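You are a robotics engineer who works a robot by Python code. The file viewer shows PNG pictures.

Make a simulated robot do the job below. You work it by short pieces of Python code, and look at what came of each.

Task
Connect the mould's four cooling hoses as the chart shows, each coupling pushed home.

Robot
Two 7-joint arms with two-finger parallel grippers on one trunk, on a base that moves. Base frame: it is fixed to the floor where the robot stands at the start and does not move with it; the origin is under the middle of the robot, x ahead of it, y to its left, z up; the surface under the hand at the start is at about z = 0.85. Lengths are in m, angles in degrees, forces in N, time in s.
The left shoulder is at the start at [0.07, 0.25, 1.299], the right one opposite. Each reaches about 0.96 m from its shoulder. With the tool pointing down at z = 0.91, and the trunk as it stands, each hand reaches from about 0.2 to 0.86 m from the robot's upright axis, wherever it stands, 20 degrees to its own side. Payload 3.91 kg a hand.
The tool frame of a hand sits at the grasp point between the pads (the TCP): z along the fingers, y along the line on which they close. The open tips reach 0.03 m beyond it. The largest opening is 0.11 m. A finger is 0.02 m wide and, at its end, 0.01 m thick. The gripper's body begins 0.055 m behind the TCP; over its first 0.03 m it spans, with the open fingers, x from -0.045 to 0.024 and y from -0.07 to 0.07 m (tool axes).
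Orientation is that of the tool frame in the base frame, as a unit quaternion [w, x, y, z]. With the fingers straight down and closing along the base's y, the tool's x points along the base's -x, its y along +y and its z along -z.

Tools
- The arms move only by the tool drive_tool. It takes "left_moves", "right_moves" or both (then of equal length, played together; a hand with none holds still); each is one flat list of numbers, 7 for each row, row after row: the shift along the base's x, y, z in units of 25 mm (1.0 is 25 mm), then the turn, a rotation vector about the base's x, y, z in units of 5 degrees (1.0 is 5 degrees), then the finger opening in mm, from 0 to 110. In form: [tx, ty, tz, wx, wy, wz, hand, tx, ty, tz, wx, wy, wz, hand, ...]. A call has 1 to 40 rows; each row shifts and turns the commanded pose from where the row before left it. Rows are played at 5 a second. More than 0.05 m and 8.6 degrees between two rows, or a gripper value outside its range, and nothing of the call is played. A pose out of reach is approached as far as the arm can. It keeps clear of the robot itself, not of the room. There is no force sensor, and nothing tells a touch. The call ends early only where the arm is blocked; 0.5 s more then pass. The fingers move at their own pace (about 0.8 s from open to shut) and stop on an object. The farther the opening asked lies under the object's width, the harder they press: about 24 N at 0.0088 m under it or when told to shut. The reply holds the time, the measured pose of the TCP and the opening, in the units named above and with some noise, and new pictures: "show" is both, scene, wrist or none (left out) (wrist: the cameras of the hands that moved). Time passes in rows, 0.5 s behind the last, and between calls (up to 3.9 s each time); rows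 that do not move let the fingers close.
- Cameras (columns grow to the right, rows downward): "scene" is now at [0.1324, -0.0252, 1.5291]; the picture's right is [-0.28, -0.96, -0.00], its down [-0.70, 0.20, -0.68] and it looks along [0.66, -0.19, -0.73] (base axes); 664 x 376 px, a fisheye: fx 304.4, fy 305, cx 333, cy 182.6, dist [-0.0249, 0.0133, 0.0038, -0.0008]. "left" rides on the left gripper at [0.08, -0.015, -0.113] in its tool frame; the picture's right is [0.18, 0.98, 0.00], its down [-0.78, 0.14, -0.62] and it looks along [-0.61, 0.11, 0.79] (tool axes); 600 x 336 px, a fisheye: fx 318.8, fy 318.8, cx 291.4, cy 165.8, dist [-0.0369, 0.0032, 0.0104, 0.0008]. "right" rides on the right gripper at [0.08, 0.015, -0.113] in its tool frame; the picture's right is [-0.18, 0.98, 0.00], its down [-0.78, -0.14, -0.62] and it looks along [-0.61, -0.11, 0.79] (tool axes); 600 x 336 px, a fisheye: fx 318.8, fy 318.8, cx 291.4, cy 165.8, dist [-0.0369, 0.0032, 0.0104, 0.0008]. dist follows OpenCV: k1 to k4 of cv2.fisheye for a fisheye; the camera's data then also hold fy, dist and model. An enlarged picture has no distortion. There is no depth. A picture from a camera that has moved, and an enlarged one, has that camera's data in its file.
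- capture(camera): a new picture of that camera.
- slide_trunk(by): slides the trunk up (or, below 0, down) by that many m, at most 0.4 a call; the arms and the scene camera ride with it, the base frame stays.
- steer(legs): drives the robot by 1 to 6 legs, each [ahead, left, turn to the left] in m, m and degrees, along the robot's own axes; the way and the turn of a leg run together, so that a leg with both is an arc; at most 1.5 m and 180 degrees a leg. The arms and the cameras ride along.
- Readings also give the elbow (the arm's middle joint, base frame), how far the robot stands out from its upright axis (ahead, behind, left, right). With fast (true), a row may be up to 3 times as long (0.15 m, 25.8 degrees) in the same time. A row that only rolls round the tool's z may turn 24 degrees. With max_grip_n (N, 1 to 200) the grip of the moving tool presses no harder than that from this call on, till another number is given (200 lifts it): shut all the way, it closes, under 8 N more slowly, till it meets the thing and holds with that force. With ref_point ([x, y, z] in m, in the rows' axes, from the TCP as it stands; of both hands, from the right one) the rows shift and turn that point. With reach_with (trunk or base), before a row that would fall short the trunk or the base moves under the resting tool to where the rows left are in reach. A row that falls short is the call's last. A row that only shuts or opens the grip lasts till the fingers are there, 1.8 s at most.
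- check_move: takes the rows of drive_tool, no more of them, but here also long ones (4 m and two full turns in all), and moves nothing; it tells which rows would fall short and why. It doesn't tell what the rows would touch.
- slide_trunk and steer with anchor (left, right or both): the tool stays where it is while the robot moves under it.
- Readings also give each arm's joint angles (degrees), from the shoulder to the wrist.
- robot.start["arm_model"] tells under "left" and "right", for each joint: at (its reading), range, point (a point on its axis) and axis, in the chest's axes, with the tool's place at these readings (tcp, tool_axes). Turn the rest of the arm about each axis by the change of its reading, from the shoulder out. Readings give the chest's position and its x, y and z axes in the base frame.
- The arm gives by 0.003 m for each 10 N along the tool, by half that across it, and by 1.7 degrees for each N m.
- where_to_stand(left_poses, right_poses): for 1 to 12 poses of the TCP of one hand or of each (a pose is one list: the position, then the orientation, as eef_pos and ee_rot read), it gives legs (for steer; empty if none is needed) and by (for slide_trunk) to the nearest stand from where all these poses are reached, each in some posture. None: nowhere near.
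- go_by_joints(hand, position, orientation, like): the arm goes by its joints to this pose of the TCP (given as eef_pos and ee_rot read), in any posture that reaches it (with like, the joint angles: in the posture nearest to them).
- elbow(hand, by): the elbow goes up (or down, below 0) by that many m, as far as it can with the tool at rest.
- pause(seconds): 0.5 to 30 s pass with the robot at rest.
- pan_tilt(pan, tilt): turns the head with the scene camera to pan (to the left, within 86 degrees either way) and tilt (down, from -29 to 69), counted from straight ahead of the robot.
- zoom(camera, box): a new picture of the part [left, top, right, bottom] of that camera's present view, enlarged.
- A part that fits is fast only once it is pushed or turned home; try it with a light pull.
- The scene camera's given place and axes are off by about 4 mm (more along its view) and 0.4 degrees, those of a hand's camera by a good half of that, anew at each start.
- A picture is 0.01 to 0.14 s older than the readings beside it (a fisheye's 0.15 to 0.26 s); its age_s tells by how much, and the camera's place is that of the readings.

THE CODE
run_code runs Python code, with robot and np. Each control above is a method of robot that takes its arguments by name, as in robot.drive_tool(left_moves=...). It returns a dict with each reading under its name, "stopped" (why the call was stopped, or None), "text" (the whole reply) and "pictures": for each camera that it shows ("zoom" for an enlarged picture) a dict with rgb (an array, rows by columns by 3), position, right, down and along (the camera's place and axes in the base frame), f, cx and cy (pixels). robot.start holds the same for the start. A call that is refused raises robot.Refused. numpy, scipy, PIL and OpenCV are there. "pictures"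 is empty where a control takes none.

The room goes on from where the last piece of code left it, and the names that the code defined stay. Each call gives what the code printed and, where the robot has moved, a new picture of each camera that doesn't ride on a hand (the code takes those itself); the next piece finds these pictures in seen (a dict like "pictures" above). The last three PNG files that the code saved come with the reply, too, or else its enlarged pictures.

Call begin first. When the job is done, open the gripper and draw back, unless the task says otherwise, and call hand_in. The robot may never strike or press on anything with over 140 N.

Request:
begin()

```text
The code runs in /workdir/runs/start0.
clock: 0.0
left_eef_pos: [0.4979, -0.0585, 1.2702]
left_ee_rot: [-0.001, 0.0, 1.0, 0.0]
left_gripper_width: 0.1101
left_joint angles: [106.2, 11.3, -84.3, 95.6, -73.3, 97.0, -93.8]
left_elbow: [0.4498, 0.3096, 1.4117]
right_eef_pos: [0.3622, -0.4499, 1.261]
right_ee_rot: [-0.001, -0.001, 1.0, 0.001]
right_gripper_width: 0.1099
right_joint angles: [39.4, 91.4, -12.1, 126.6, -72.1, 110.9, -140.8]
right_elbow: [0.0824, -0.6528, 1.3144]
trunk travel left (down, up): [-0.734, 0.206]
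robot x, y, heading: [0.0006, 0.0017, 0.1]
stands out: [0.544, 0.29, 0.367, 0.726]
chest position: [0.0031, -0.0027, 1.2994]
chest axes: [[1.0, 0.0, -0.0031], [0.0, 1.0, 0.0018], [0.0031, -0.0018, 1.0]]
head pan, tilt: [-16.1, 46.7]
at 0 s; pictures: scene
```

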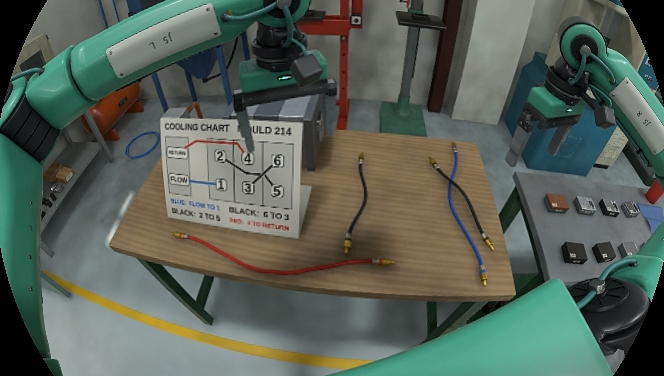

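```python
import json
from PIL import Image
print(robot.start.keys())
print(json.dumps(robot.start['arm_model'],default=lambda o:o.tolist()))
def save(p,name,scale=1):
    im=Image.fromarray(p['rgb'])
    if scale!=1: im=im.resize((int(im.width*scale),int(im.height*scale)),Image.LANCZOS)
    im.save(name)
z=robot.zoom(camera='scene',box=[150,90,340,250]); save(z['pictures']['zoom'],'z.png')
print({k:v for k,v in z['pictures']['zoom'].items() if k!='rgb'})
l=robot.capture(camera='left'); save(l['pictures']['left'],'l.png',1.5)
r=robot.capture(camera='right'); save(r['pictures']['right'],'r.png',1.5)
print({k:v for k,v in l['pictures']['left'].items() if k!='rgb'})
print(l['text'])
```

```text
dict_keys(['stopped', 'text', 'clock', 'left_eef_pos', 'left_ee_rot', 'left_gripper_width', 'left_joint angles', 'left_elbow', 'right_eef_pos', 'right_ee_rot', 'right_gripper_width', 'right_joint angles', 'right_elbow', 'trunk travel left (down, up)', 'robot x, y, heading', 'stands out', 'chest position', 'chest axes', 'head pan, tilt', 'pictures', 'arm_model'])
{"left": {"at": [106.21, 11.26, -84.25, 95.58, -73.34, 96.99, -93.82], "range": [[-66.0, 170.0], [-23.0, 147.0], [-147.0, 147.0], [2.0, 144.0], [-164.0, 164.0], [-115.0, 115.0], [-172.0, 172.0]], "point": [[0.066, 0.1768, 0.0002], [0.066, 0.2524, 0.0001], [0.1789, 0.2759, 0.0332], [0.4455, 0.3112, 0.1137], [0.4724, 0.1959, 0.1343], [0.4889, -0.0531, 0.1657], [0.4892, -0.0533, 0.1107]], "axis": [[0.0, -1.0, 0.0018], [-0.2821, 0.0018, 0.9594], [-0.9409, -0.1957, -0.2763], [0.2994, -0.1, -0.9489], [-0.0657, 0.99, -0.1251], [0.9977, 0.067, 0.0057], [-0.0059, 0.003, 1.0]], "slides": [false, false, false, false, false, false, false], "tcp": [0.49, -0.0537, -0.0243], "tool_axes": [[-1.0, -0.0003, -0.0059], [-0.0003, 1.0, -0.003], [0.0059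, -0.003, -1.0]]}, "right": {"at": [39.44, 91.39, -12.14, 126.55, -72.14, 110.89, -140.76], "range": [[-66.0, 170.0], [-23.0, 147.0], [-147.0, 147.0], [2.0, 144.0], [-164.0, 164.0], [-115.0, 115.0], [-172.0, 172.0]], "point": [[0.066, -0.172, 0.0009], [0.066, -0.2476, 0.001], [0.0641, -0.3676, 0.0035], [0.0775, -0.6476, 0.0184], [0.1733, -0.5936, 0.0667], [0.355, -0.4447, 0.1569], [0.3552, -0.4448, 0.1019]], "axis": [[0.0, -1.0, 0.0018], [-0.7703, -0.0012, -0.6377], [-0.0155, -0.9997, 0.0205], [-0.4612, 0.0253, 0.8869], [0.7219, 0.5919, 0.3584], [-0.6325, 0.7745, -0.0053], [0.0049, -0.0028, -1.0]], "slides": [false, false, false, false, false, false, false], "tcp": [0.3559, -0.4452, -0.0331], "tool_axes": [[-1.0, 0.0001, -0.0049], [0.0002, 1.0, -0.0028], [0.0049, -0.0028, -1.0]]}}
{'position': array([ 0.1324, -0.0252,  1.5291]), 'right': array([-2.766e-01, -9.610e-01, -9.000e-04]), 'down': array([-0.7009,  0.2024, -0.6839]), 'along': array([ 0.6574, -0.1885, -0.7296]), 'f': 892.1, 'cx': 642.8, 'cy': 378.0, 'age_s': 0.235}
{'position': array([ 0.4173, -0.074 ,  1.3849]), 'right': array([-0.1786,  0.9839, -0.0011]), 'down': array([0.7759, 0.1416, 0.6148]), 'along': array([ 0.605 ,  0.109 , -0.7887]), 'f': 318.8, 'cx': 291.4, 'cy': 165.8, 'fy': 318.8, 'dist': array([-0.0369,  0.0032,  0.0104,  0.0008]), 'model': 'fisheye', 'age_s': 0.218}
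taken
at 0 s; pictures: z.png, l.png, r.png
```

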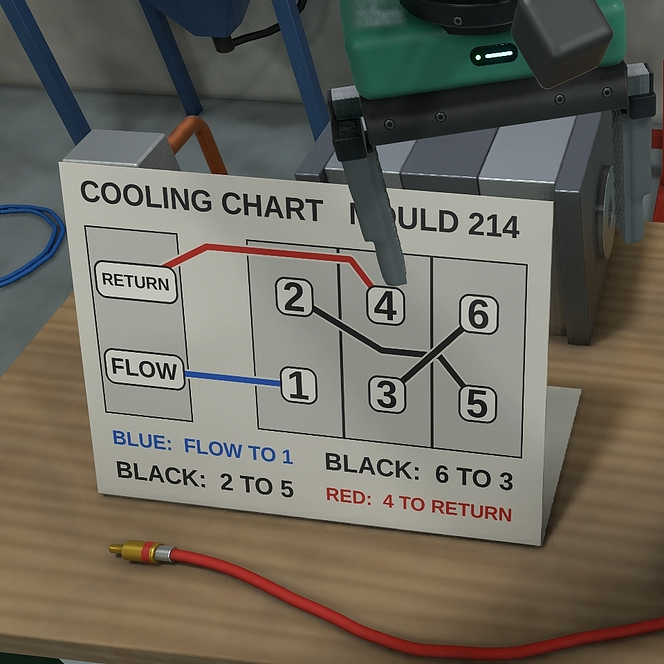

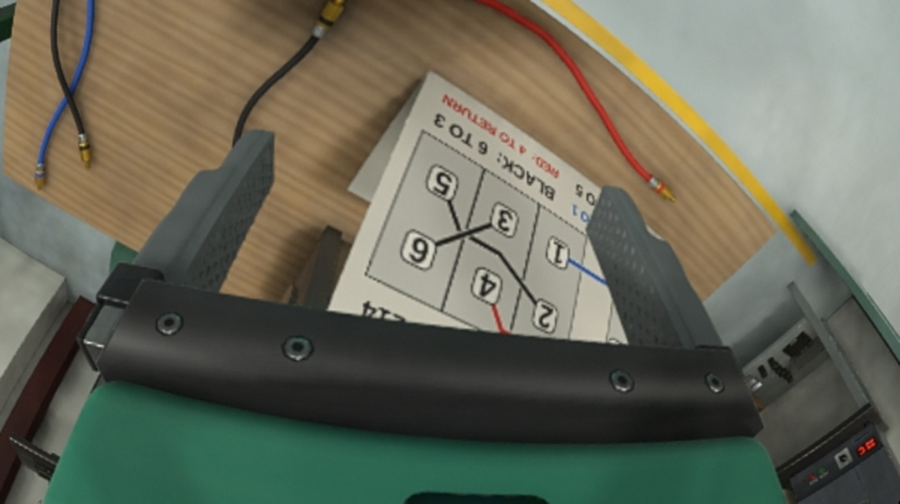

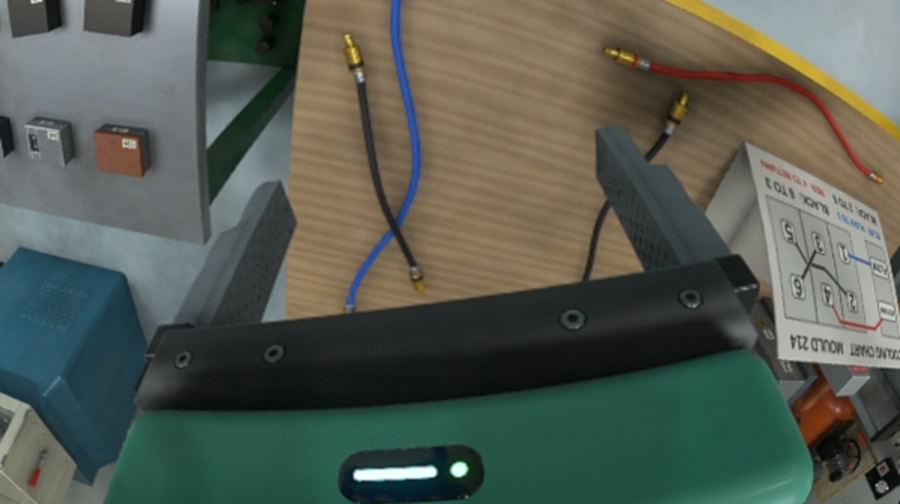

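```python
import cv2
from scipy.spatial.transform import Rotation as Rot
np.set_printoptions(precision=4,suppress=True,linewidth=160)
def ray(p,u,v):
    f=p['f']; fy=p.get('fy',f)
    x=(u-p['cx'])/f; y=(v-p['cy'])/fy
    if p.get('model')=='fisheye':
        k=p['dist']; rd=np.hypot(x,y); th=rd
        for i in range(20):
            t2=th*th
            g=th*(1+k[0]*t2+k[1]*t2**2+k[2]*t2**3+k[3]*t2**4)-rd
            dg=1+3*k[0]*t2+5*k[1]*t2**2+7*k[2]*t2**3+9*k[3]*t2**4
            th-=g/dg
        s=np.sin(th)/rd if rd>1e-9 else 1
        d=np.array([x*s,y*s,np.cos(th)])
    else: d=np.array([x,y,1.]); d/=np.linalg.norm(d)
    w=d[0]*np.array(p['right'])+d[1]*np.array(p['down'])+d[2]*np.array(p['along'])
    return np.array(p['position']),w/np.linalg.norm(w)
def proj(p,X):
    d=np.array(X)-p['position']; c=np.array([d@p['right'],d@p['down'],d@p['along']])
    f=p['f']; fy=p.get('fy',f)
    if p.get('model')=='fisheye':
        k=p['dist']; r=np.hypot(c[0],c[1]); th=np.arctan2(r,c[2]); t2=th*th
        rd=th*(1+k[0]*t2+k[1]*t2**2+k[2]*t2**3+k[3]*t2**4)
        s=rd/r if r>1e-12 else 0
        return np.array([p['cx']+f*c[0]*s,p['cy']+fy*c[1]*s])
    return np.array([p['cx']+f*c[0]/c[2],p['cy']+fy*c[1]/c[2]])
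def onz(p,u,v,z):
    o,d=ray(p,u,v); return o+d*(z-o[2])/d[2]
def onplane(p,u,v,P,n):
    o,d=ray(p,u,v); return o+d*((np.array(P)-o)@n)/(d@n)
def tri(obs):
    A=np.zeros((3,3)); b=np.zeros(3); R=[ray(*o) for o in obs]
    for o,d in R:
        M=np.eye(3)-np.outer(d,d); A+=M; b+=M@o
    X=np.linalg.solve(A,b)
    return X,[float(np.linalg.norm(np.cross(X-o,d))) for o,d in R]
S=dict(robot.start)
def upd(r):
    for k,v in r.items():
        if k not in('pictures','text'): S[k]=v
    if r.get('stopped'): print('STOPPED',r['stopped'])
    return r
def q2R(q): return Rot.from_quat([q[1],q[2],q[3],q[0]])
def R2q(R):
    q=R.as_quat(); return [float(q[3]),float(q[0]),float(q[1]),float(q[2])]
def pose(h): return np.array(S[h+'_eef_pos']),q2R(S[h+'_ee_rot'])
sc=robot.start['pictures']['scene']
print({k:v for k,v in sc.items() if k!='rgb'})
for n,(u,v) in dict(tFL=(110,250),tFR=(515,297),tBR=(478,142),chartL=(167,220),chartR=(299,238),foot=(311,186),mould=(314,170),redA=(175,235),redB=(392,262),bk1=(347,256),bk1b=(361,152),bk2a=(493,250),bk2b=(430,157),bla=(486,286),blb=(454,141)).items():
    print(n,onz(sc,u,v,0.85))
z=robot.zoom(camera='scene',box=[230,60,370,200]); save(z['pictures']['zoom'],'z.png')
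z=robot.zoom(camera='scene',box=[330,120,520,310]); save(z['pictures']['zoom'],'z2.png')
```

```text
{'position': array([ 0.1324, -0.0252,  1.5291]), 'right': array([-0.2766, -0.961 , -0.0009]), 'down': array([-0.7009,  0.2024, -0.6839]), 'along': array([ 0.6574, -0.1885, -0.7296]), 'f': 304.4, 'cx': 333.0, 'cy': 182.6, 'fy': 305.0, 'dist': array([-0.0249,  0.0133,  0.0038, -0.0008]), 'model': 'fisheye', 'age_s': 0.235}
tFL [0.6618 0.5388 0.85  ]
tFR [ 0.2194 -0.5445  0.85  ]
tBR [ 0.7954 -0.8015  0.85  ]
chartL [0.7348 0.3299 0.85  ]
chartR [ 0.5763 -0.0585  0.85  ]
foot [ 0.7493 -0.1327  0.85  ]
mould [ 0.8139 -0.1577  0.85  ]
redA [0.6715 0.2983 0.85  ]
redB [ 0.4382 -0.2682  0.85  ]
bk1 [ 0.4894 -0.1643  0.85  ]
bk1b [ 0.8546 -0.3315  0.85  ]
bk2a [ 0.3711 -0.5605  0.85  ]
bk2b [ 0.7677 -0.5571  0.85  ]
bla [ 0.2839 -0.4791  0.85  ]
blb [ 0.8241 -0.6996  0.85  ]
at 0 s; pictures: z.png, z2.png
```

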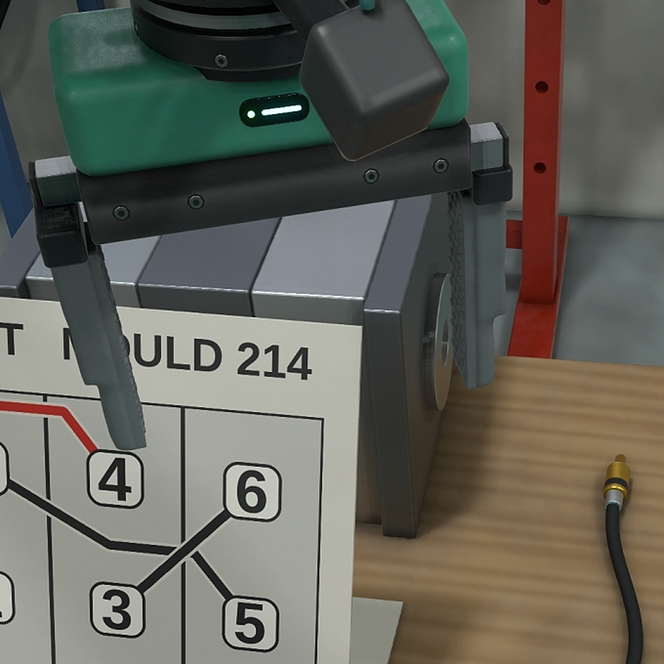

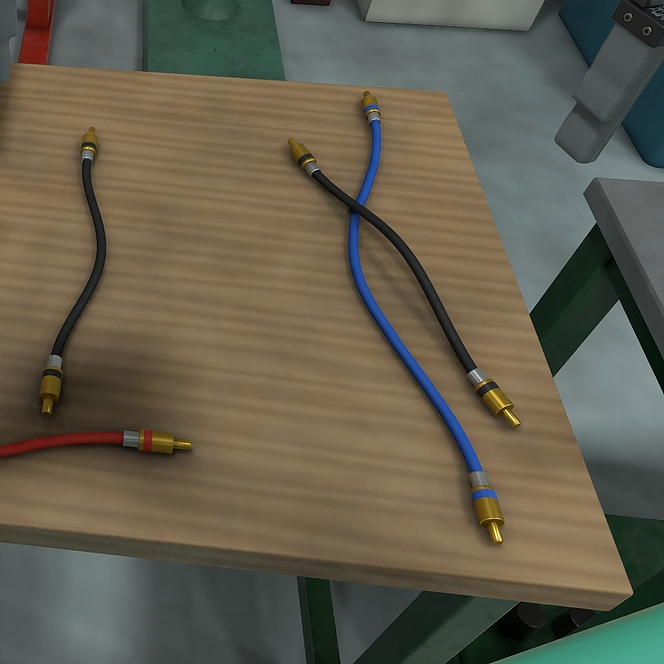

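```python
def plan(h,wps,grip,step=0.03,astep=6.0,start=None):
    """wps: list of (pos,Rot or None[,grip]); returns rows"""
    p,R=start if start is not None else CMD[h]
    rows=[]
    for w in wps:
        P=np.array(w[0],float) if w[0] is not None else p; Q=w[1] if w[1] is not None else R
        if len(w)>2: grip=w[2]
        dp=P-p; rv=(Q*R.inv()).as_rotvec()
        n=max(1,int(np.ceil(max(np.linalg.norm(dp)/step,np.degrees(np.linalg.norm(rv))/astep)-1e-9)))
        for i in range(n): rows.append(list(dp/n/0.025)+list(np.degrees(rv)/n/5)+[grip])
        p,R=P,Q
    return rows,(p,R),grip
GR={'left':110,'right':110}
CMD={'left':pose('left'),'right':pose('right')}
def sync(h=None):
    for k in ([h] if h else ['left','right']): CMD[k]=pose(k)
def st(h):
    p,R=pose(h); print(h,'pos',p,'z',R.apply([0,0,1]),'y',R.apply([0,1,0]),'w',S[h+'_gripper_width'],'j',S[h+'_joint angles'],'t',S['clock'])
r=upd(robot.slide_trunk(by=0.19)); print(r['text']); sync()
rows,e,g=plan('left',[(CMD['left'][0]+[-0.05,0.38,0],None)],110)
print(robot.check_move(left_moves=sum(rows,[]))['text'])
r=upd(robot.drive_tool(left_moves=sum(rows,[]),show='both')); print(r['text'])
save(r['pictures']['left'],'l.png',1.5)
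z=robot.zoom(camera='scene',box=[150,90,340,280]); save(z['pictures']['zoom'],'z.png')
```

```text
clock: 2.9
left_eef_pos: [0.4983, -0.0581, 1.4601]
left_ee_rot: [-0.001, 0.0, 1.0, 0.001]
left_gripper_width: 0.1101
left_joint angles: [106.2, 11.3, -84.3, 95.6, -73.2, 97.0, -93.8]
left_elbow: [0.45, 0.3122, 1.6025]
right_eef_pos: [0.3647, -0.4497, 1.4501]
right_ee_rot: [-0.001, -0.001, 1.0, 0.001]
right_gripper_width: 0.1099
right_joint angles: [36.2, 91.4, -8.9, 126.5, -72.0, 110.9, -140.7]
right_elbow: [0.0834, -0.6509, 1.5026]
trunk travel left (down, up): [-0.924, 0.016]
robot x, y, heading: [0.0006, 0.0017, 0.1]
stands out: [0.545, 0.29, 0.367, 0.726]
chest position: [0.004, -0.0026, 1.4889]
chest axes: [[1.0, 0.0, -0.0034], [0.0, 1.0, 0.0019], [0.0034, -0.0019, 1.0]]
head pan, tilt: [-16.1, 46.7]
every row is in reach
clock: 6.6
left_eef_pos: [0.4451, 0.3241, 1.4633]
left_ee_rot: [-0.001, 0.0, 1.0, 0.0]
left_gripper_width: 0.1101
left_joint angles: [104.8, 66.9, -79.1, 121.3, -71.8, 107.5, -122.2]
left_elbow: [0.2387, 0.6126, 1.5351]
right_eef_pos: [0.3634, -0.448, 1.4524]
right_ee_rot: [-0.001, -0.001, 1.0, 0.0]
right_gripper_width: 0.1099
right_joint angles: [35.8, 91.5, -8.6, 126.3, -72.1, 110.8, -141.0]
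right_elbow: [0.0818, -0.6487, 1.5046]
left joints allow a turn about the tool's z of: [50.0, -300.0]
trunk travel left (down, up): [-0.924, 0.016]
robot x, y, heading: [0.0006, 0.0017, 0.1]
stands out: [0.499, 0.29, 0.686, 0.724]
chest position: [0.0025, 0.0003, 1.4877]
chest axes: [[1.0, 0.0001, -0.0022], [-0.0001, 1.0, 0.0001], [0.0022, -0.0001, 1.0]]
head pan, tilt: [-16.1, 46.7]
at 7 s; pictures: scene, l.png, z.png
```

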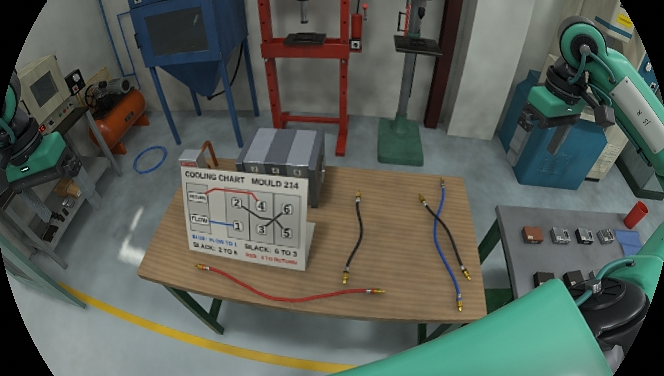

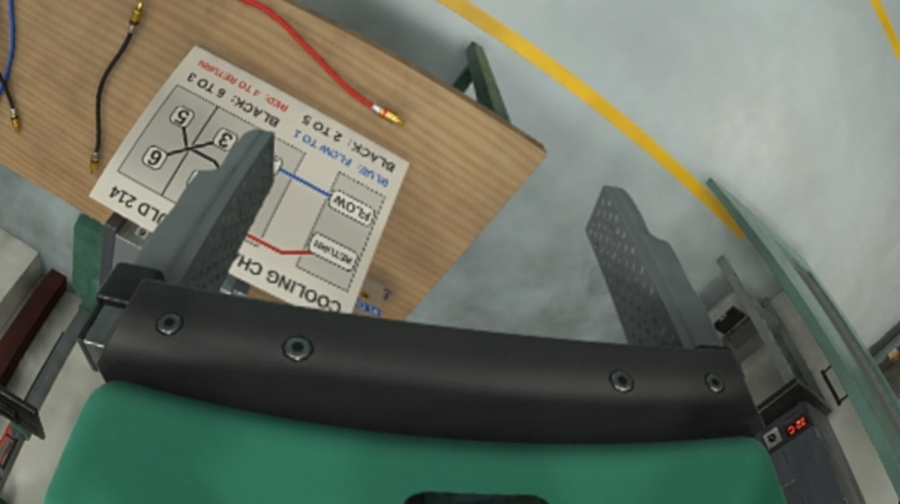

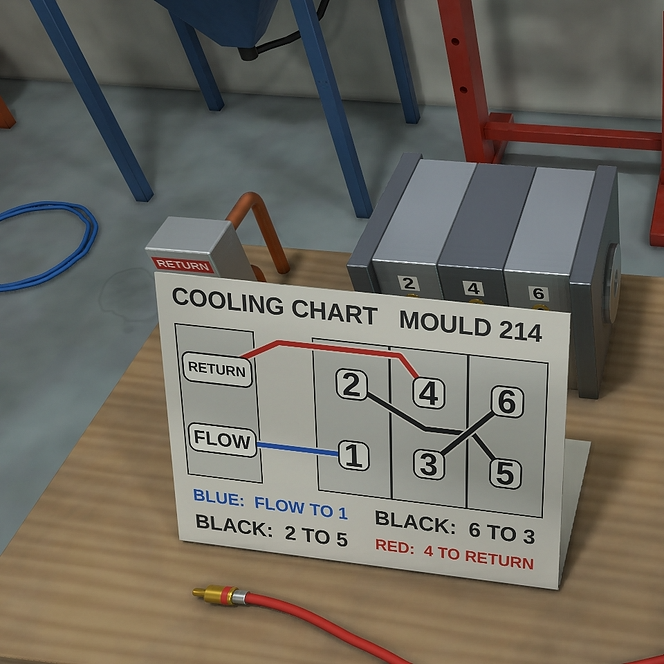

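```python
zA=z['pictures']['zoom']
scB=seen['scene']
print({k:v for k,v in scB.items() if k!='rgb'})
lA=r['pictures']['left']
# first zoom (start) camera data
z0={'position': np.array([ 0.1324, -0.0252,  1.5291]), 'right': np.array([-2.766e-01, -9.610e-01, -9.000e-04]), 'down': np.array([-0.7009,  0.2024, -0.6839]), 'along': np.array([ 0.6574, -0.1885, -0.7296]), 'f': 892.1, 'cx': 642.8, 'cy': 378.0}
pts={'chartTL':((59,161),(155,272)),'chartBL':((99,493),(179,540)),'chartBR':((541,545),(559,589)),'chartTR':((555,200),(571,313)),'foot':((581,389),(590,441)),'mouldFRbot':((588,344),(599,399)),'mouldFRtop':((580,190),(589,280)),'redtip':((108,548),(192,591)),'manTL':((62,160),(145,251))}
for n,(a,b) in pts.items(): print(n,*tri([(z0,*a),(zA,*b)]))
print(tri([(z0,99,493),(zA,179,540),(lA,410/1.5,163/1.5)]))
print(tri([(z0,541,545),(zA,559,589),(lA,196/1.5,46/1.5)]))
print(tri([(z0,555,200),(zA,571,313),(lA,89/1.5,196/1.5)]))
print(tri([(z0,108,548),(zA,192,591),(lA,402/1.5,122/1.5)]))
```

```text
{'position': array([ 0.1315, -0.0226,  1.7183]), 'right': array([-0.2765, -0.961 ,  0.0005]), 'down': array([-0.7004,  0.2011, -0.6849]), 'along': array([ 0.6581, -0.1897, -0.7287]), 'f': 304.4, 'cx': 333.0, 'cy': 182.6, 'fy': 305.0, 'dist': array([-0.0249,  0.0133,  0.0038, -0.0008]), 'model': 'fisheye', 'age_s': 0.245}
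chartTL [0.8749 0.2629 1.115 ] [0.00018665400088771773, 0.0001866540008876225]
chartBL [0.7412 0.3258 0.8525] [0.0005797151977972508, 0.0005797151977971716]
chartBR [ 0.5652 -0.0576  0.8637] [0.0005995078822483358, 0.0005995078822483373]
chartTR [ 0.7045 -0.1181  1.1176] [0.0002602804651864574, 0.00026028046518646383]
foot [ 0.7462 -0.1348  0.851 ] [0.00013337933210924067, 0.0001333793321091512]
mouldFRbot [ 0.795  -0.1567  0.864 ] [0.0017799968876504658, 0.001779996887650616]
mouldFRtop [ 0.8235 -0.1615  1.0385] [0.0007706447888794474, 0.0007706447888793864]
redtip [0.6699 0.3068 0.8594] [0.00012957491004649582, 0.0001295749100463358]
manTL [1.     0.309  1.0457] [0.0006555663040135112, 0.0006555663040134332]
(array([0.751 , 0.3313, 0.8408]), [0.0007643042213651433, 0.0015446845304607308, 0.000788924627706353])
(array([ 0.5735, -0.0583,  0.8499]), [0.0008512572433269518, 0.0013041683319498746, 0.0006720854420635536])
(array([ 0.7097, -0.1192,  1.1149]), [0.0008034539138781117, 0.0019350145123124584, 0.002704281457219871])
(array([0.6691, 0.3063, 0.8605]), [9.67336916905353e-05, 0.00021927590688134306, 0.00012424834667500986])
at 7 s; pictures: none, as the robot has not moved
```

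```python
r=upd(robot.steer(legs=[[0,0,-22.3],[0,0.15,0]])); print(r['text']); sync()
r=upd(robot.pan_tilt(pan=0,tilt=52)); scC=r['pictures']['scene']; save(scC,'s.png',2)
z=robot.zoom(camera='scene',box=[150,40,370,260]); save(z['pictures']['zoom'],'z.png'); zC=z['pictures']['zoom']
```

```text
clock: 9.8
left_eef_pos: [0.5905, 0.2706, 1.4627]
left_ee_rot: [-0.001, 0.191, 0.982, 0.0]
left_gripper_width: 0.1101
left_joint angles: [104.8, 66.9, -79.1, 121.3, -71.8, 107.5, -122.2]
left_elbow: [0.504, 0.6095, 1.5383]
right_eef_pos: [0.227, -0.414, 1.4517]
right_ee_rot: [-0.002, 0.191, 0.982, 0.0]
right_gripper_width: 0.1099
right_joint angles: [35.9, 91.4, -8.6, 126.3, -72.1, 110.9, -140.9]
right_elbow: [-0.1106, -0.4967, 1.5051]
trunk travel left (down, up): [-0.923, 0.017]
robot x, y, heading: [0.057, 0.137, -21.8]
stands out: [0.499, 0.29, 0.687, 0.722]
chest position: [0.061, 0.1347, 1.488]
chest axes: [[0.9272, -0.3747, -0.0024], [0.3747, 0.9272, -0.0008], [0.0025, -0.0002, 1.0]]
head pan, tilt: [-16.0, 46.7]
at 11 s; pictures: scene, s.png, z.png
```

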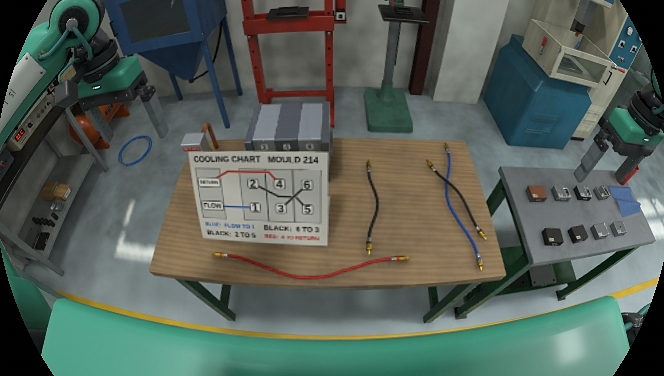

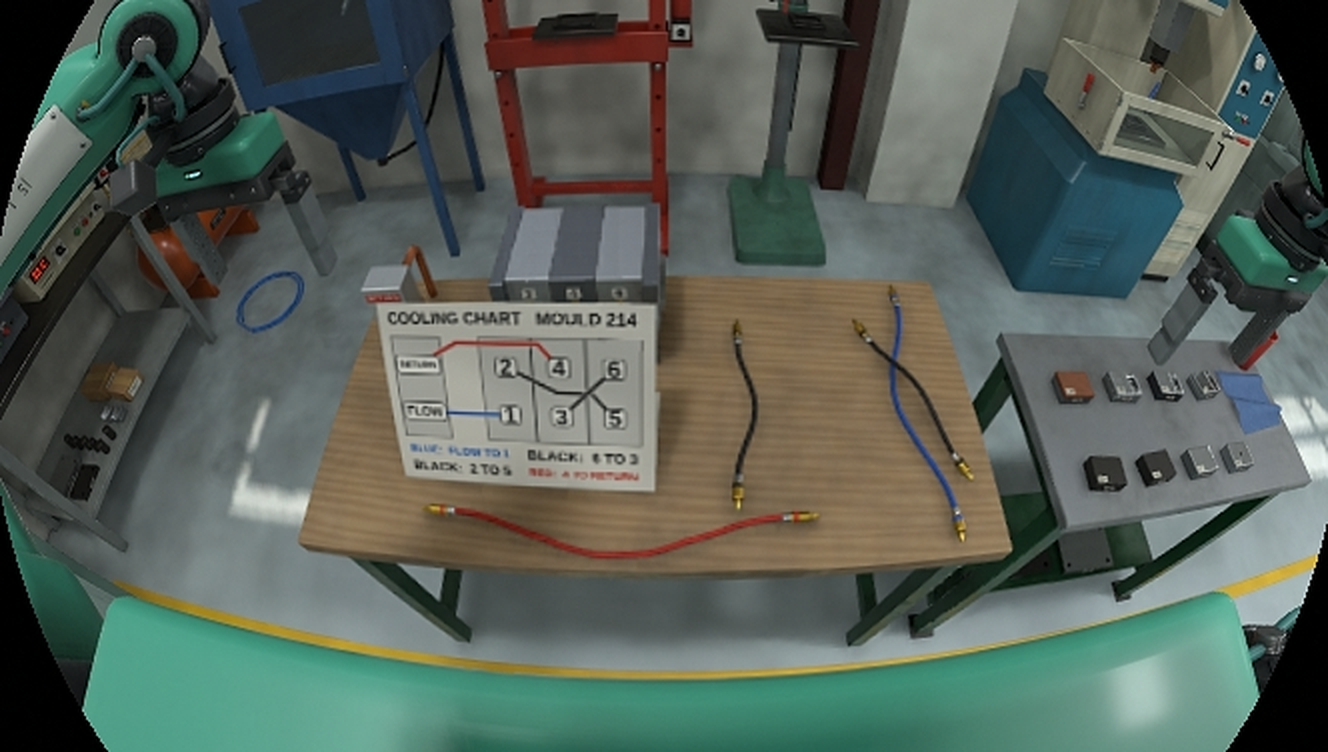

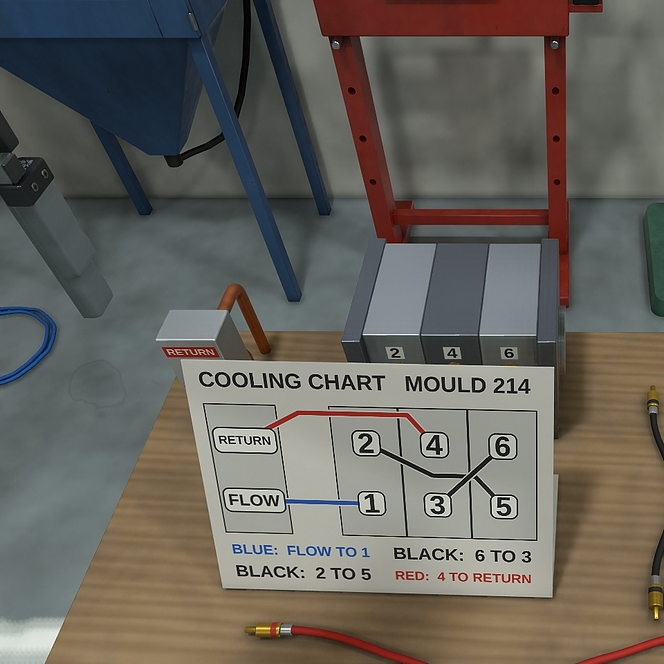

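```python
for n,(u,v) in dict(tFL=(301,541),tFR=(1011,553),tBR=(929,282),tB=(670,277)).items(): print(n,onz(scC,u/2,v/2,0.85))
a=onz(scC,301/2,541/2,0.85); b=onz(scC,1011/2,553/2,0.85); d=a-b; print('front edge angle',np.degrees(np.arctan2(d[1],d[0]))-90)
a=tri([(zA,402,153),(zC,369,239)]); b=tri([(zA,617,166),(zC,559,239)]); c=tri([(zA,347,265),(zC,341,341)]); e=tri([(zA,589,280),(zC,558,342)])
print(a,b,c,e)
for zz in (1.04,1.05,1.06):
    a=onz(zC,341,341,zz); b=onz(zC,558,342,zz); d=a-b; print(zz,a,b,'mould angle',np.degrees(np.arctan2(d[1],d[0]))-90)
a=onz(zC,222,588,0.852); b=onz(zC,553,597,0.852); d=a-b; print(a,b,'chart angle',np.degrees(np.arctan2(d[1],d[0]))-90,np.linalg.norm(d))
AM=robot.start['arm_model']
def fk(h,q,full=False):
    m=AM[h]; R=np.eye(3); t=np.zeros(3); pts=[]
    for i in range(7):
        ax=np.array(m['axis'][i]); ax=ax/np.linalg.norm(ax); P=np.array(m['point'][i])
        pts.append(R@P+t)
        Ri=Rot.from_rotvec(ax*np.radians(q[i]-m['at'][i])).as_matrix()
        t=R@(P-Ri@P)+t; R=R@Ri
    p=R@np.array(m['tcp'])+t; Rt=R@np.array(m['tool_axes']).T
    C=np.array(S['chest axes']).T; c=np.array(S['chest position'])
    if full: return C@p+c,C@Rt,[C@x+c for x in pts]
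    return C@p+c,C@Rt
for h in('left','right'): print(fk(h,S[h+'_joint angles']),pose(h)[0],pose(h)[1].as_matrix())
```

```text
tFL [0.6819 0.5456 0.85  ]
tFR [ 0.2216 -0.5456  0.85  ]
tBR [ 0.7952 -0.7858  0.85  ]
tB [ 1.0059 -0.2591  0.85  ]
front edge angle -22.869958652793827
(array([1.1223, 0.0144, 1.0345]), [0.0003967694274195953, 0.00039676942741956496]) (array([ 1.0144, -0.2433,  1.0375]), [0.001007353750845348, 0.0010073537508455918]) (array([0.9337, 0.0957, 1.0277]), [0.0005034743224447212, 0.0005034743224445357]) (array([ 0.7944, -0.1545,  1.0634]), [0.00281550739321738, 0.00281550739321739])
1.04 [0.9193 0.0957 1.04  ] [ 0.813  -0.1616  1.04  ] mould angle -22.464773903554033
1.05 [0.9083 0.0955 1.05  ] [ 0.8035 -0.1579  1.05  ] mould angle -22.464773903554033
1.06 [0.8972 0.0954 1.06  ] [ 0.794  -0.1542  1.06  ] mould angle -22.464773903554033
[0.7407 0.3292 0.852 ] [ 0.5707 -0.0567  0.852 ] chart angle -23.77725186129598 0.4216310339187331
(array([0.5872, 0.2716, 1.465 ]), array([[-0.9272,  0.3746,  0.0028],
       [ 0.3746,  0.9272, -0.0017],
       [-0.0033, -0.0005, -1.    ]])) [0.5903 0.2682 1.4624] [[-0.9271  0.3748 -0.0016]
 [ 0.3748  0.9271  0.0023]
 [ 0.0023  0.0016 -1.    ]]
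(array([ 0.2225, -0.4137,  1.4554]), array([[-0.9267,  0.3761, -0.0008],
       [ 0.376 ,  0.9266, -0.0025],
       [-0.0003, -0.0026, -1.    ]])) [ 0.2262 -0.4176  1.4516] [[-0.9271  0.3748 -0.0035]
 [ 0.3748  0.9271  0.0027]
 [ 0.0043  0.0012 -1.    ]]
at 11 s; pictures: none, as the robot has not moved
```

```python
from scipy.optimize import least_squares
RT=Rot.from_euler('z',-22.5,degrees=True)
def T(*a): 
    a=np.array(a[0] if len(a)==1 else a,float); return RT.apply(a)
def Ti(p): return RT.inv().apply(np.array(p,float))
def unit(a): a=np.array(a,float); return a/np.linalg.norm(a)
def ori(z,x):
    z=unit(T(z)); x=T(x); x=unit(x-z*(x@z)); return Rot.from_matrix(np.c_[x,np.cross(z,x),z])
def st(h):
    p,R=pose(h); print(h,'T',Ti(p),'z',Ti(R.apply([0,0,1])),'x',Ti(R.apply([1,0,0])),'w',S[h+'_gripper_width'],'j',S[h+'_joint angles'],'elb',Ti(S[h+'_elbow']),'t',S['clock'])
CAM={'left':np.array([0.08,-0.015,-0.113]),'right':np.array([0.08,0.015,-0.113])}
def lookpose(h,cam,tgt,xhint,ang=28):
    d=unit(np.array(tgt)-np.array(cam)); x=np.array(xhint,float); x=unit(x-d*(x@d)); a=np.radians(ang)
    z=np.cos(a)*d+np.sin(a)*x; xx=np.cos(a)*x-np.sin(a)*d
    R=ori(z,xx); return T(cam)-R.apply(CAM[h]),R
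def move(h,wps,grip=None,step=0.03,astep=6.0,show=None,check=True,quiet=False,**kw):
    if grip is None: grip=GR[h]
    rows,e,g=plan(h,wps,grip,step,astep)
    r=None
    for i in range(0,len(rows),40):
        flat=[float(x) for x in sum(rows[i:i+40],[])]
        if check:
            c=robot.check_move(**{h+'_moves':flat})['text']
            if 'every row is in reach' not in c: print('CHECK:',c); sync(h); return None
        args={h+'_moves':flat}; args.update(kw)
        if show and i+40>=len(rows): args['show']=show
        r=upd(robot.drive_tool(**args))
        if r.get('stopped'): print(r['text']); sync(h); GR[h]=g; return r
    CMD[h]=e; GR[h]=g
    p,R=pose(h)
    err=Ti(p-e[0]); 
    if not quiet: st(h); print('  err mm',err*1000,'deg',np.degrees(Ti((R*e[1].inv()).as_rotvec())))
    return r
def cap(c,name=None,scale=1.5):
    p=upd(robot.capture(camera=c))['pictures'][c]
    if name: save(p,name,scale)
    return p
def zoom(c,box,name=None):
    p=robot.zoom(camera=c,box=[int(round(x)) for x in box])['pictures']['zoom']
    if name: save(p,name)
    return p
sync(); st('left'); st('right')
r=upd(robot.slide_trunk(by=-0.12)); sync()
P,R=lookpose('right',(0.63,-0.08,1.2),(0.78,0.3,0.96),(0,-0.3,-1))
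print(Ti(P),Ti(R.apply([0,0,1])),Ti(R.apply([1,0,0])))
rows,e,g=plan('right',[(P+[0,0,0.1],R),(P,R)],110); print(robot.check_move(right_moves=sum(rows,[]))['text'])
```

```text
left T [0.4427 0.4737 1.4624] z [-0.0024  0.0016 -1.    ] x [-1.     -0.0085  0.0023] w 0.1101 j [104.8, 66.9, -79.1, 121.3, -71.8, 107.5, -122.2] elb [0.2324 0.756  1.5383] t 10.9
right T [ 0.3688 -0.2992  1.4516] z [-0.0043  0.0012 -1.    ] x [-1.     -0.0085  0.0043] w 0.1099 j [35.8, 91.5, -8.6, 126.3, -72.1, 110.9, -140.9] elb [ 0.0879 -0.5012  1.5051] t 10.9
[0.6891 0.0344 1.1469] [ 0.2404  0.4694 -0.8496] [-0.2223 -0.8254 -0.519 ]
right hand would fall short: row 11, 12, 13, 14, 15, 16 (row 11: joint 7 at its end (1 is at the shoulder); short by 0.008 m and 1.0 degrees; another posture of the arm reaches the last pose; with reach_with the robot looks for a place from which the rows are in reach)
at 13 s; pictures: scene
```

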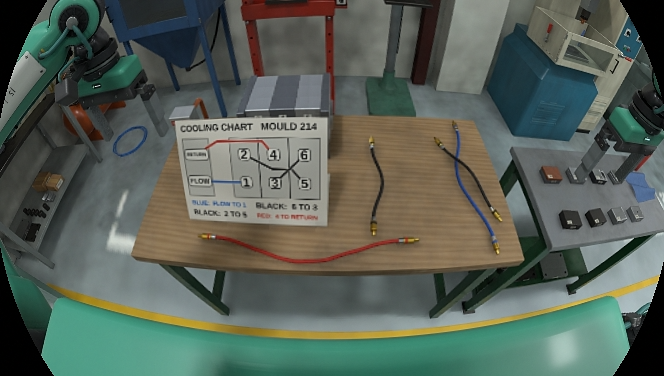

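```python
def ik(h,P,R,q0=None,n=12,seed=0):
    rg=np.array(AM[h]['range']); rng=np.random.default_rng(seed); out=[]
    mid=rg.mean(1); half=(rg[:,1]-rg[:,0])/2
    def res(q):
        p,M=fk(h,q); return np.r_[(p-P)*1000,np.degrees((Rot.from_matrix(M)*R.inv()).as_rotvec())*3,((q-mid)/half)**3*1.0]
    for i in range(n):
        q=np.array(q0,float) if (q0 is not None and i==0) else mid+half*rng.uniform(-.8,.8,7)
        s=least_squares(res,np.clip(q,rg[:,0]+.1,rg[:,1]-.1),bounds=(rg[:,0],rg[:,1]),max_nfev=60)
        e=np.linalg.norm(s.fun[:6]); m=np.min(half-np.abs(s.x-mid))
        if e<2 and not any(np.abs(s.x-o[0]).max()<10 for o in out): out.append((s.x,m,Ti(fk(h,s.x,True)[2][3])))
    return sorted(out,key=lambda o:-o[1])
def pik(h,P,R,**k):
    for q,m,el in ik(h,P,R,**k): print('  ',np.round(q),'margin',round(m),'elbow',el.round(2))
import time; t0=time.time()
for xh in [(1,0,0),(0,0.3,1),(-1,0,0)]:
    P,R=lookpose('right',(0.63,-0.08,1.2),(0.78,0.3,0.96),xh)
    print(xh,Ti(P),Ti(R.apply([0,0,1])),Ti(R.apply([1,0,0]))); pik('right',P,R,n=5)
print(time.time()-t0)
s45=np.sqrt(.5)
for h in('left','right'):
    print(h); pik(h,T(0.77,0.3,0.95),ori((s45,0,-s45),(1,0,1)),n=6)
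```

```text
(1, 0, 0) [0.6568 0.0429 1.1401] [ 0.7248  0.5825 -0.3679] [ 0.6889 -0.6129  0.3871]
   [ 58.  47. -74. 110.  24. -30. -67.] margin 34 elbow [ 0.32 -0.38  1.22]
   [  19.    6.  -10.  110.   37.  -63. -136.] margin 29 elbow [ 0.22 -0.14  1.  ]
   [  27.   26.  -28.  110. -141.   49.   65.] margin 23 elbow [ 0.25 -0.27  1.05]
(0, 0.3, 1) [0.6578 0.0259 1.114 ] [ 0.3187  0.9468 -0.0449] [-0.075   0.0724  0.9946]
   [ 43.  42. -56.  88. -33.  35. -97.] margin 56 elbow [ 0.29 -0.36  1.15]
   [  49.   45.  -66.   88.  -20.   33. -106.] margin 56 elbow [ 0.3  -0.37  1.18]
   [ 25.  20. -15.  88. -78.  60. -74.] margin 43 elbow [ 0.25 -0.23  1.03]
   [  99.  -19.  147.   88.  131.  109. -154.] margin 0 elbow [0.45 0.02 1.41]
(-1, 0, 0) [0.6902 0.0174 1.1207] [-0.1658  0.8338 -0.5266] [-0.9862 -0.1402  0.0885]
   [  54.   26.  -42.   66.  -75.   86. -160.] margin 12 elbow [ 0.38 -0.26  1.17]
   [101. -17. 141.  66. -86. -99. -47.] margin 6 elbow [0.45 0.   1.43]
   [  95.   30. -126.   66.   -4.   61.  169.] margin 3 elbow [ 0.43 -0.29  1.39]
1.9123425483703613
left
   [  33.    8.  -30.   73.    2.  -58. -151.] margin 21 elbow [0.3  0.45 1.05]
   [  78.   23. -116.   73. -149.   43.   91.] margin 15 elbow [0.43 0.54 1.28]
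   [  69.   25. -100.   73. -153.   47.   80.] margin 11 elbow [0.41 0.55 1.23]
   [  60.   26.  -85.   73. -157.   51.   70.] margin 7 elbow [0.39 0.55 1.19]
right
   [  62.  -16.  -85.   33.   20.  -52. -107.] margin 7 elbow [0.4  0.03 1.19]
   [  69.  -17. -109.   33. -140.   49.   82.] margin 6 elbow [0.42 0.04 1.23]
at 13 s; pictures: none, as the robot has not moved
```

```python
P,R=lookpose('right',(0.63,-0.10,1.2),(0.78,0.3,0.96),(0,0.3,1))
r=move('right',[(T(0.6,-0.08,1.3),R),(P,R)],step=0.04,astep=8)
if r:
    rA=cap('right','r.png',2)
```

```text
right T [0.6573 0.0053 1.1171] z [ 0.3045  0.9522 -0.0246] x [-0.0781  0.0507  0.9957] w 0.1099 j [33.7, 38.8, -39.7, 88.0, -47.1, 43.5, -88.0] elb [ 0.2658 -0.3417  1.1121] t 18.5
  err mm [ 0.7853 -2.6287  0.9703] deg [0.054  0.022  0.0258]
at 19 s; pictures: scene, r.png
```

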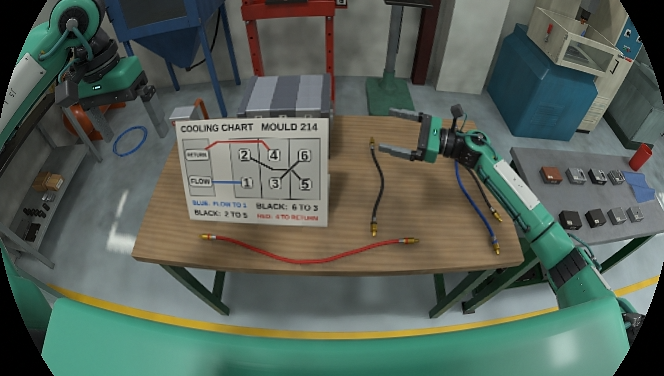

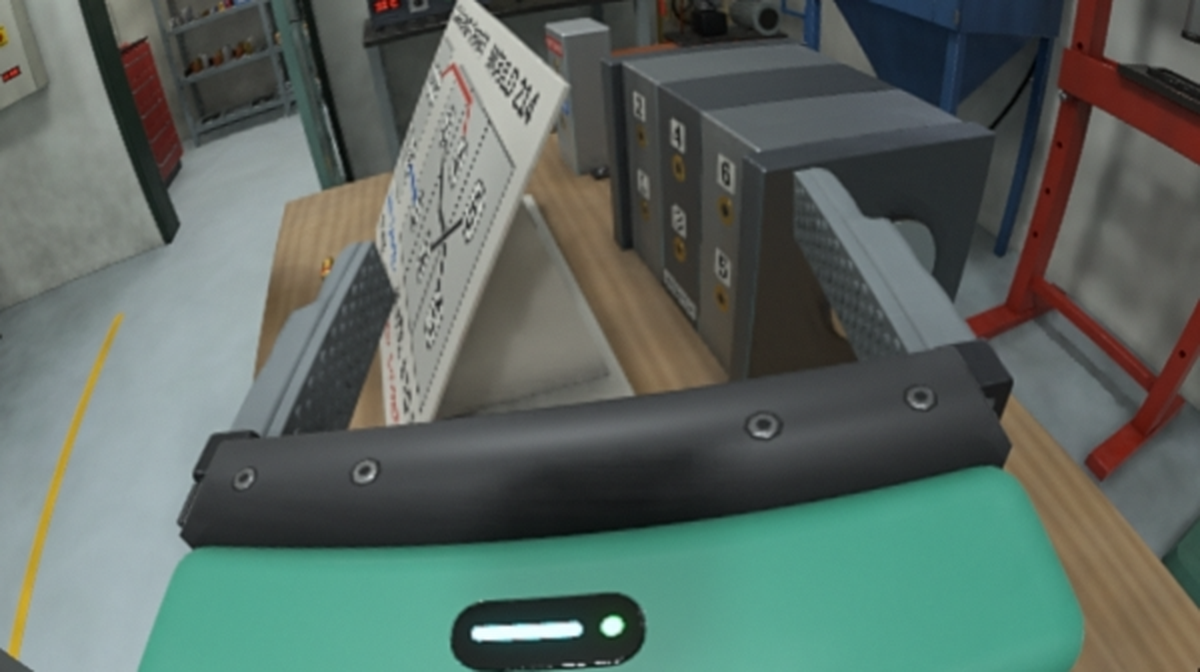

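```python
rz1=zoom('right',[260,0,420,170],'z1.png')
rz2=zoom('right',[180,60,340,220],'z2.png')
P,R=lookpose('right',(0.65,-0.10,1.05),(0.72,0.3,0.88),(0,0.3,1),ang=24)
print(Ti(P))
r=move('right',[(P,R)],step=0.04,astep=8)
rB=cap('right','r.png',2)
```

```text
[0.6563 0.0151 0.9719]
right T [0.6593 0.0153 0.9728] z [0.1542 0.9879 0.0194] x [-0.0458 -0.0125  0.9989] w 0.1099 j [32.2, 25.9, -38.9, 60.2, -43.1, 65.5, -107.3] elb [ 0.2822 -0.2645  1.0682] t 19.8
  err mm [3.0314 0.1579 0.9062] deg [-0.1181  0.1708 -0.1029]
at 20 s; pictures: scene, z1.png, z2.png, r.png
```

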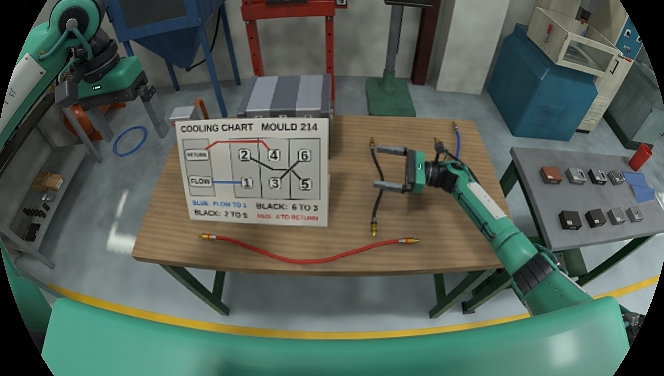

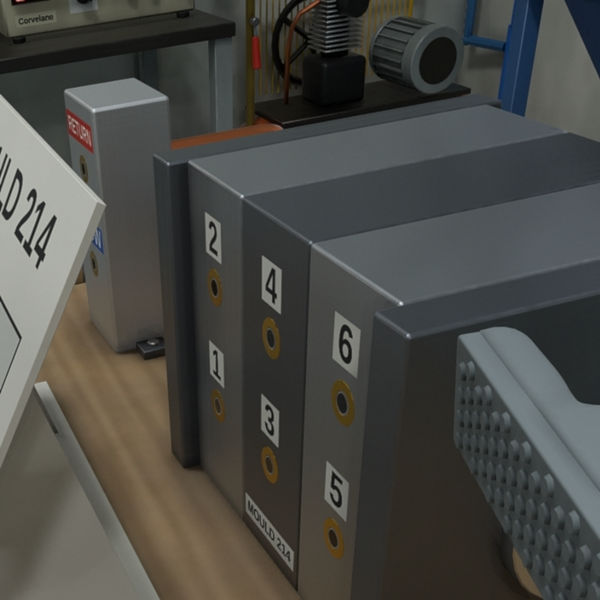

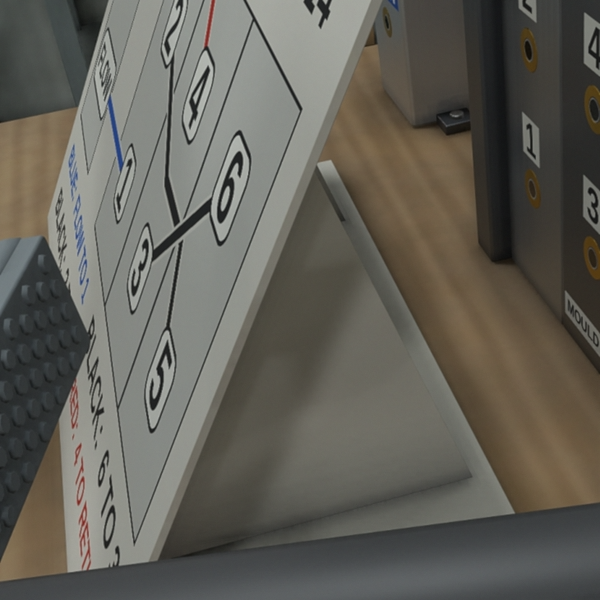

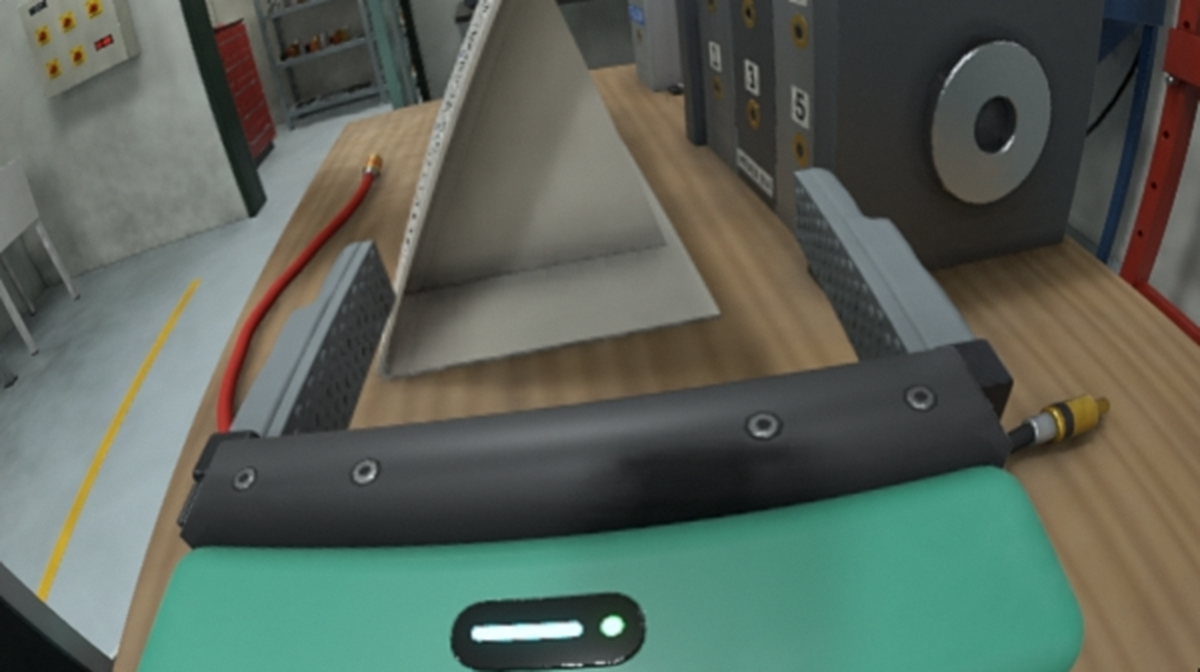

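```python
def triT(obs):
    X,e=tri(obs); return Ti(X).round(4),np.round(np.array(e)*1000,1)
print('chartTR',triT([(z0,555,200),(zA,571,313),(zC,555,366),(rz1,104,205)]))
print('chartTL',triT([(z0,59,161),(zA,155,272),(zC,181,359),(rA,458/2,-1)][:3]))
print('chartBR',triT([(zA,559,589),(zC,553,597),(rB,385/2,378/2)]))
print('chartBL',triT([(z0,99,493),(zA,179,540),(zC,222,588),(lA,410/1.5,163/1.5)]))
print('foot',triT([(z0,581,389),(zA,590,441),(rB,719/2,314/2)]))
print('gusset',Ti(onz(rB,665/2,245/2,0.853)),Ti(onz(rB,407/2,291/2,0.853)))
print('mould endplate FR top',triT([(zA,589,280),(zC,558,342),(rz1,409,336)]))
print('mould endplate FL top',triT([(zA,347,265),(zC,341,341),(rz1,154,155)]))
print('mould endplate BR top',triT([(zA,617,166),(zC,559,239),(rA,995/2,131/2)]))
print('mould endplate BL top',triT([(zA,402,153),(zC,369,239)]))
print('plate FR top',triT([(zA,571,281),(zC,538,339),(rz1,402,304)]))
for n,a,b in [('6',(343,403),(799,31)),('5',(333,539),(800,150)),('3',(269,465),(753,114)),('1',(218,405),(716,87)),('4',(271,338),(749,12))]:
    print(n,triT([(rz1,*a),(rB,b[0]/2,b[1]/2)]))
dn=np.array([-0.5,0,-0.866])
for xv in (1,-1):
    print('grasp x',xv); pik('left',T(0.695-0.07,0.37,1.10),ori(dn,(0,xv,0)),n=8)
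    print('place'); pik('left',T(0.89-0.07,0.30,1.29-0.1),ori(dn*[-1,1,1],(0,-xv,0)),n=8)
```

```text
chartTR (array([0.6995, 0.1618, 1.1156]), array([0.9, 1.2, 1.4, 2.3]))
chartTL (array([0.7119, 0.5826, 1.1109]), array([1.1, 0.8, 1.4]))
chartBR (array([0.5541, 0.1668, 0.8459]), array([1.7, 2. , 3.5]))
chartBL (array([0.5663, 0.5934, 0.8408]), array([1.4, 1. , 2.1, 1.5]))
foot (array([0.7395, 0.1607, 0.8523]), array([0.2, 0.5, 0.7]))
gusset [0.73   0.2396 0.853 ] [0.5648 0.2465 0.853 ]
mould endplate FR top (array([0.8034, 0.1623, 1.0542]), array([2.4, 3.5, 1.2]))
mould endplate FL top (array([0.805 , 0.4346, 1.0502]), array([1.9, 2.5, 2.7]))
mould endplate BR top (array([1.0045, 0.1611, 1.0576]), array([1.6, 2.4, 1.1]))
mould endplate BL top (array([1.0313, 0.4428, 1.0345]), array([0.4, 0.4]))
plate FR top (array([0.8107, 0.1852, 1.0512]), array([3.7, 3.3, 6.2]))
6 (array([0.8308, 0.2526, 0.9782]), array([1.5, 1.5]))
5 (array([0.8301, 0.2523, 0.8987]), array([1.4, 1.4]))
3 (array([0.8296, 0.3315, 0.8992]), array([1.8, 1.8]))
1 (array([0.8278, 0.4079, 0.9014]), array([2.7, 2.7]))
4 (array([0.8303, 0.3317, 0.9787]), array([1.5, 1.5]))
grasp x 1
   [  93.   27. -113.   68.  -61.   95.  126.] margin 20 elbow [0.43 0.57 1.38]
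   [108. -23. 146.  68.  38.  83.  70.] margin 0 elbow [0.43 0.26 1.46]
   [ 108.  -23.  146.   68. -142.  -83. -110.] margin 0 elbow [0.43 0.26 1.46]
place
   [  92.   23.  -95.   67. -109.   65.  -41.] margin 46 elbow [0.44 0.54 1.38]
   [  80.   22.  -73.   67. -124.   76.  -47.] margin 39 elbow [0.44 0.53 1.31]
   [  71.   17.  -54.   67. -138.   84.  -54.] margin 26 elbow [0.44 0.51 1.25]
   [ 106.   18. -123.   67.   92.  -50.  142.] margin 24 elbow [0.44 0.51 1.46]
grasp x -1
   [  92.   28. -111.   68.  -63.   96.  -54.] margin 19 elbow [0.43 0.57 1.37]
   [ 108.  -23.  146.   68.   38.   83. -110.] margin 0 elbow [0.43 0.26 1.46]
   [ 108.  -23.  146.   68. -142.  -83.   70.] margin 0 elbow [0.43 0.26 1.46]
place
   [  82.   22.  -77.   67. -121.   74.  135.] margin 37 elbow [0.44 0.54 1.32]
   [  92.   23.  -96.   67. -108.   65.  139.] margin 33 elbow [0.44 0.54 1.38]
   [  73.   19.  -60.   67. -134.   82.  129.] margin 30 elbow [0.44 0.52 1.27]
at 20 s; pictures: none, as the robot has not moved
```

```python
P,R=CMD['right']
move('right',[(T(0.56,-0.12,1.15),R)],step=0.04)
r=upd(robot.slide_trunk(by=0.11)); 
r=upd(robot.steer(legs=[[0.07,0.08,-0.6]])); print(r['text']); 
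upd(robot.pause(seconds=0.5)); sync()
zD=zoom('scene',[200,60,400,260],'z.png')
print(Ti(S['robot x, y, heading'][:2]+[0]))
```

```text
right T [ 0.5587 -0.1226  1.1496] z [0.1523 0.9882 0.0175] x [-0.0461 -0.0106  0.9989] w 0.1099 j [20.4, 54.9, -26.9, 95.9, -32.1, 60.7, -92.0] elb [ 0.1758 -0.4286  1.1543] t 22.2
  err mm [-1.34   -2.6459 -0.4   ] deg [-0.2343  0.1557  0.0045]
clock: 25.9
left_eef_pos: [0.6875, 0.3112, 1.4518]
left_ee_rot: [-0.001, 0.195, 0.981, 0.0]
left_gripper_width: 0.1101
left_joint angles: [105.1, 67.0, -79.2, 121.4, -71.5, 107.5, -122.2]
left_elbow: [0.6027, 0.6547, 1.5282]
right_eef_pos: [0.5611, -0.2836, 1.2598]
right_ee_rot: [-0.333, 0.605, 0.355, 0.63]
right_gripper_width: 0.1099
right_joint angles: [20.7, 55.5, -27.6, 96.1, -31.4, 60.3, -92.5]
right_elbow: [0.0886, -0.4137, 1.2663]
trunk travel left (down, up): [-0.912, 0.028]
robot x, y, heading: [0.1517, 0.1824, -22.7]
stands out: [0.627, 0.29, 0.688, 0.657]
chest position: [0.1576, 0.1816, 1.4768]
chest axes: [[0.9232, -0.3844, -0.0038], [0.3844, 0.9232, -0.0009], [0.0038, -0.0007, 1.0]]
head pan, tilt: [0.0, 51.9]
[0.07   0.2263 0.    ]
at 26 s; pictures: scene, z.png
```

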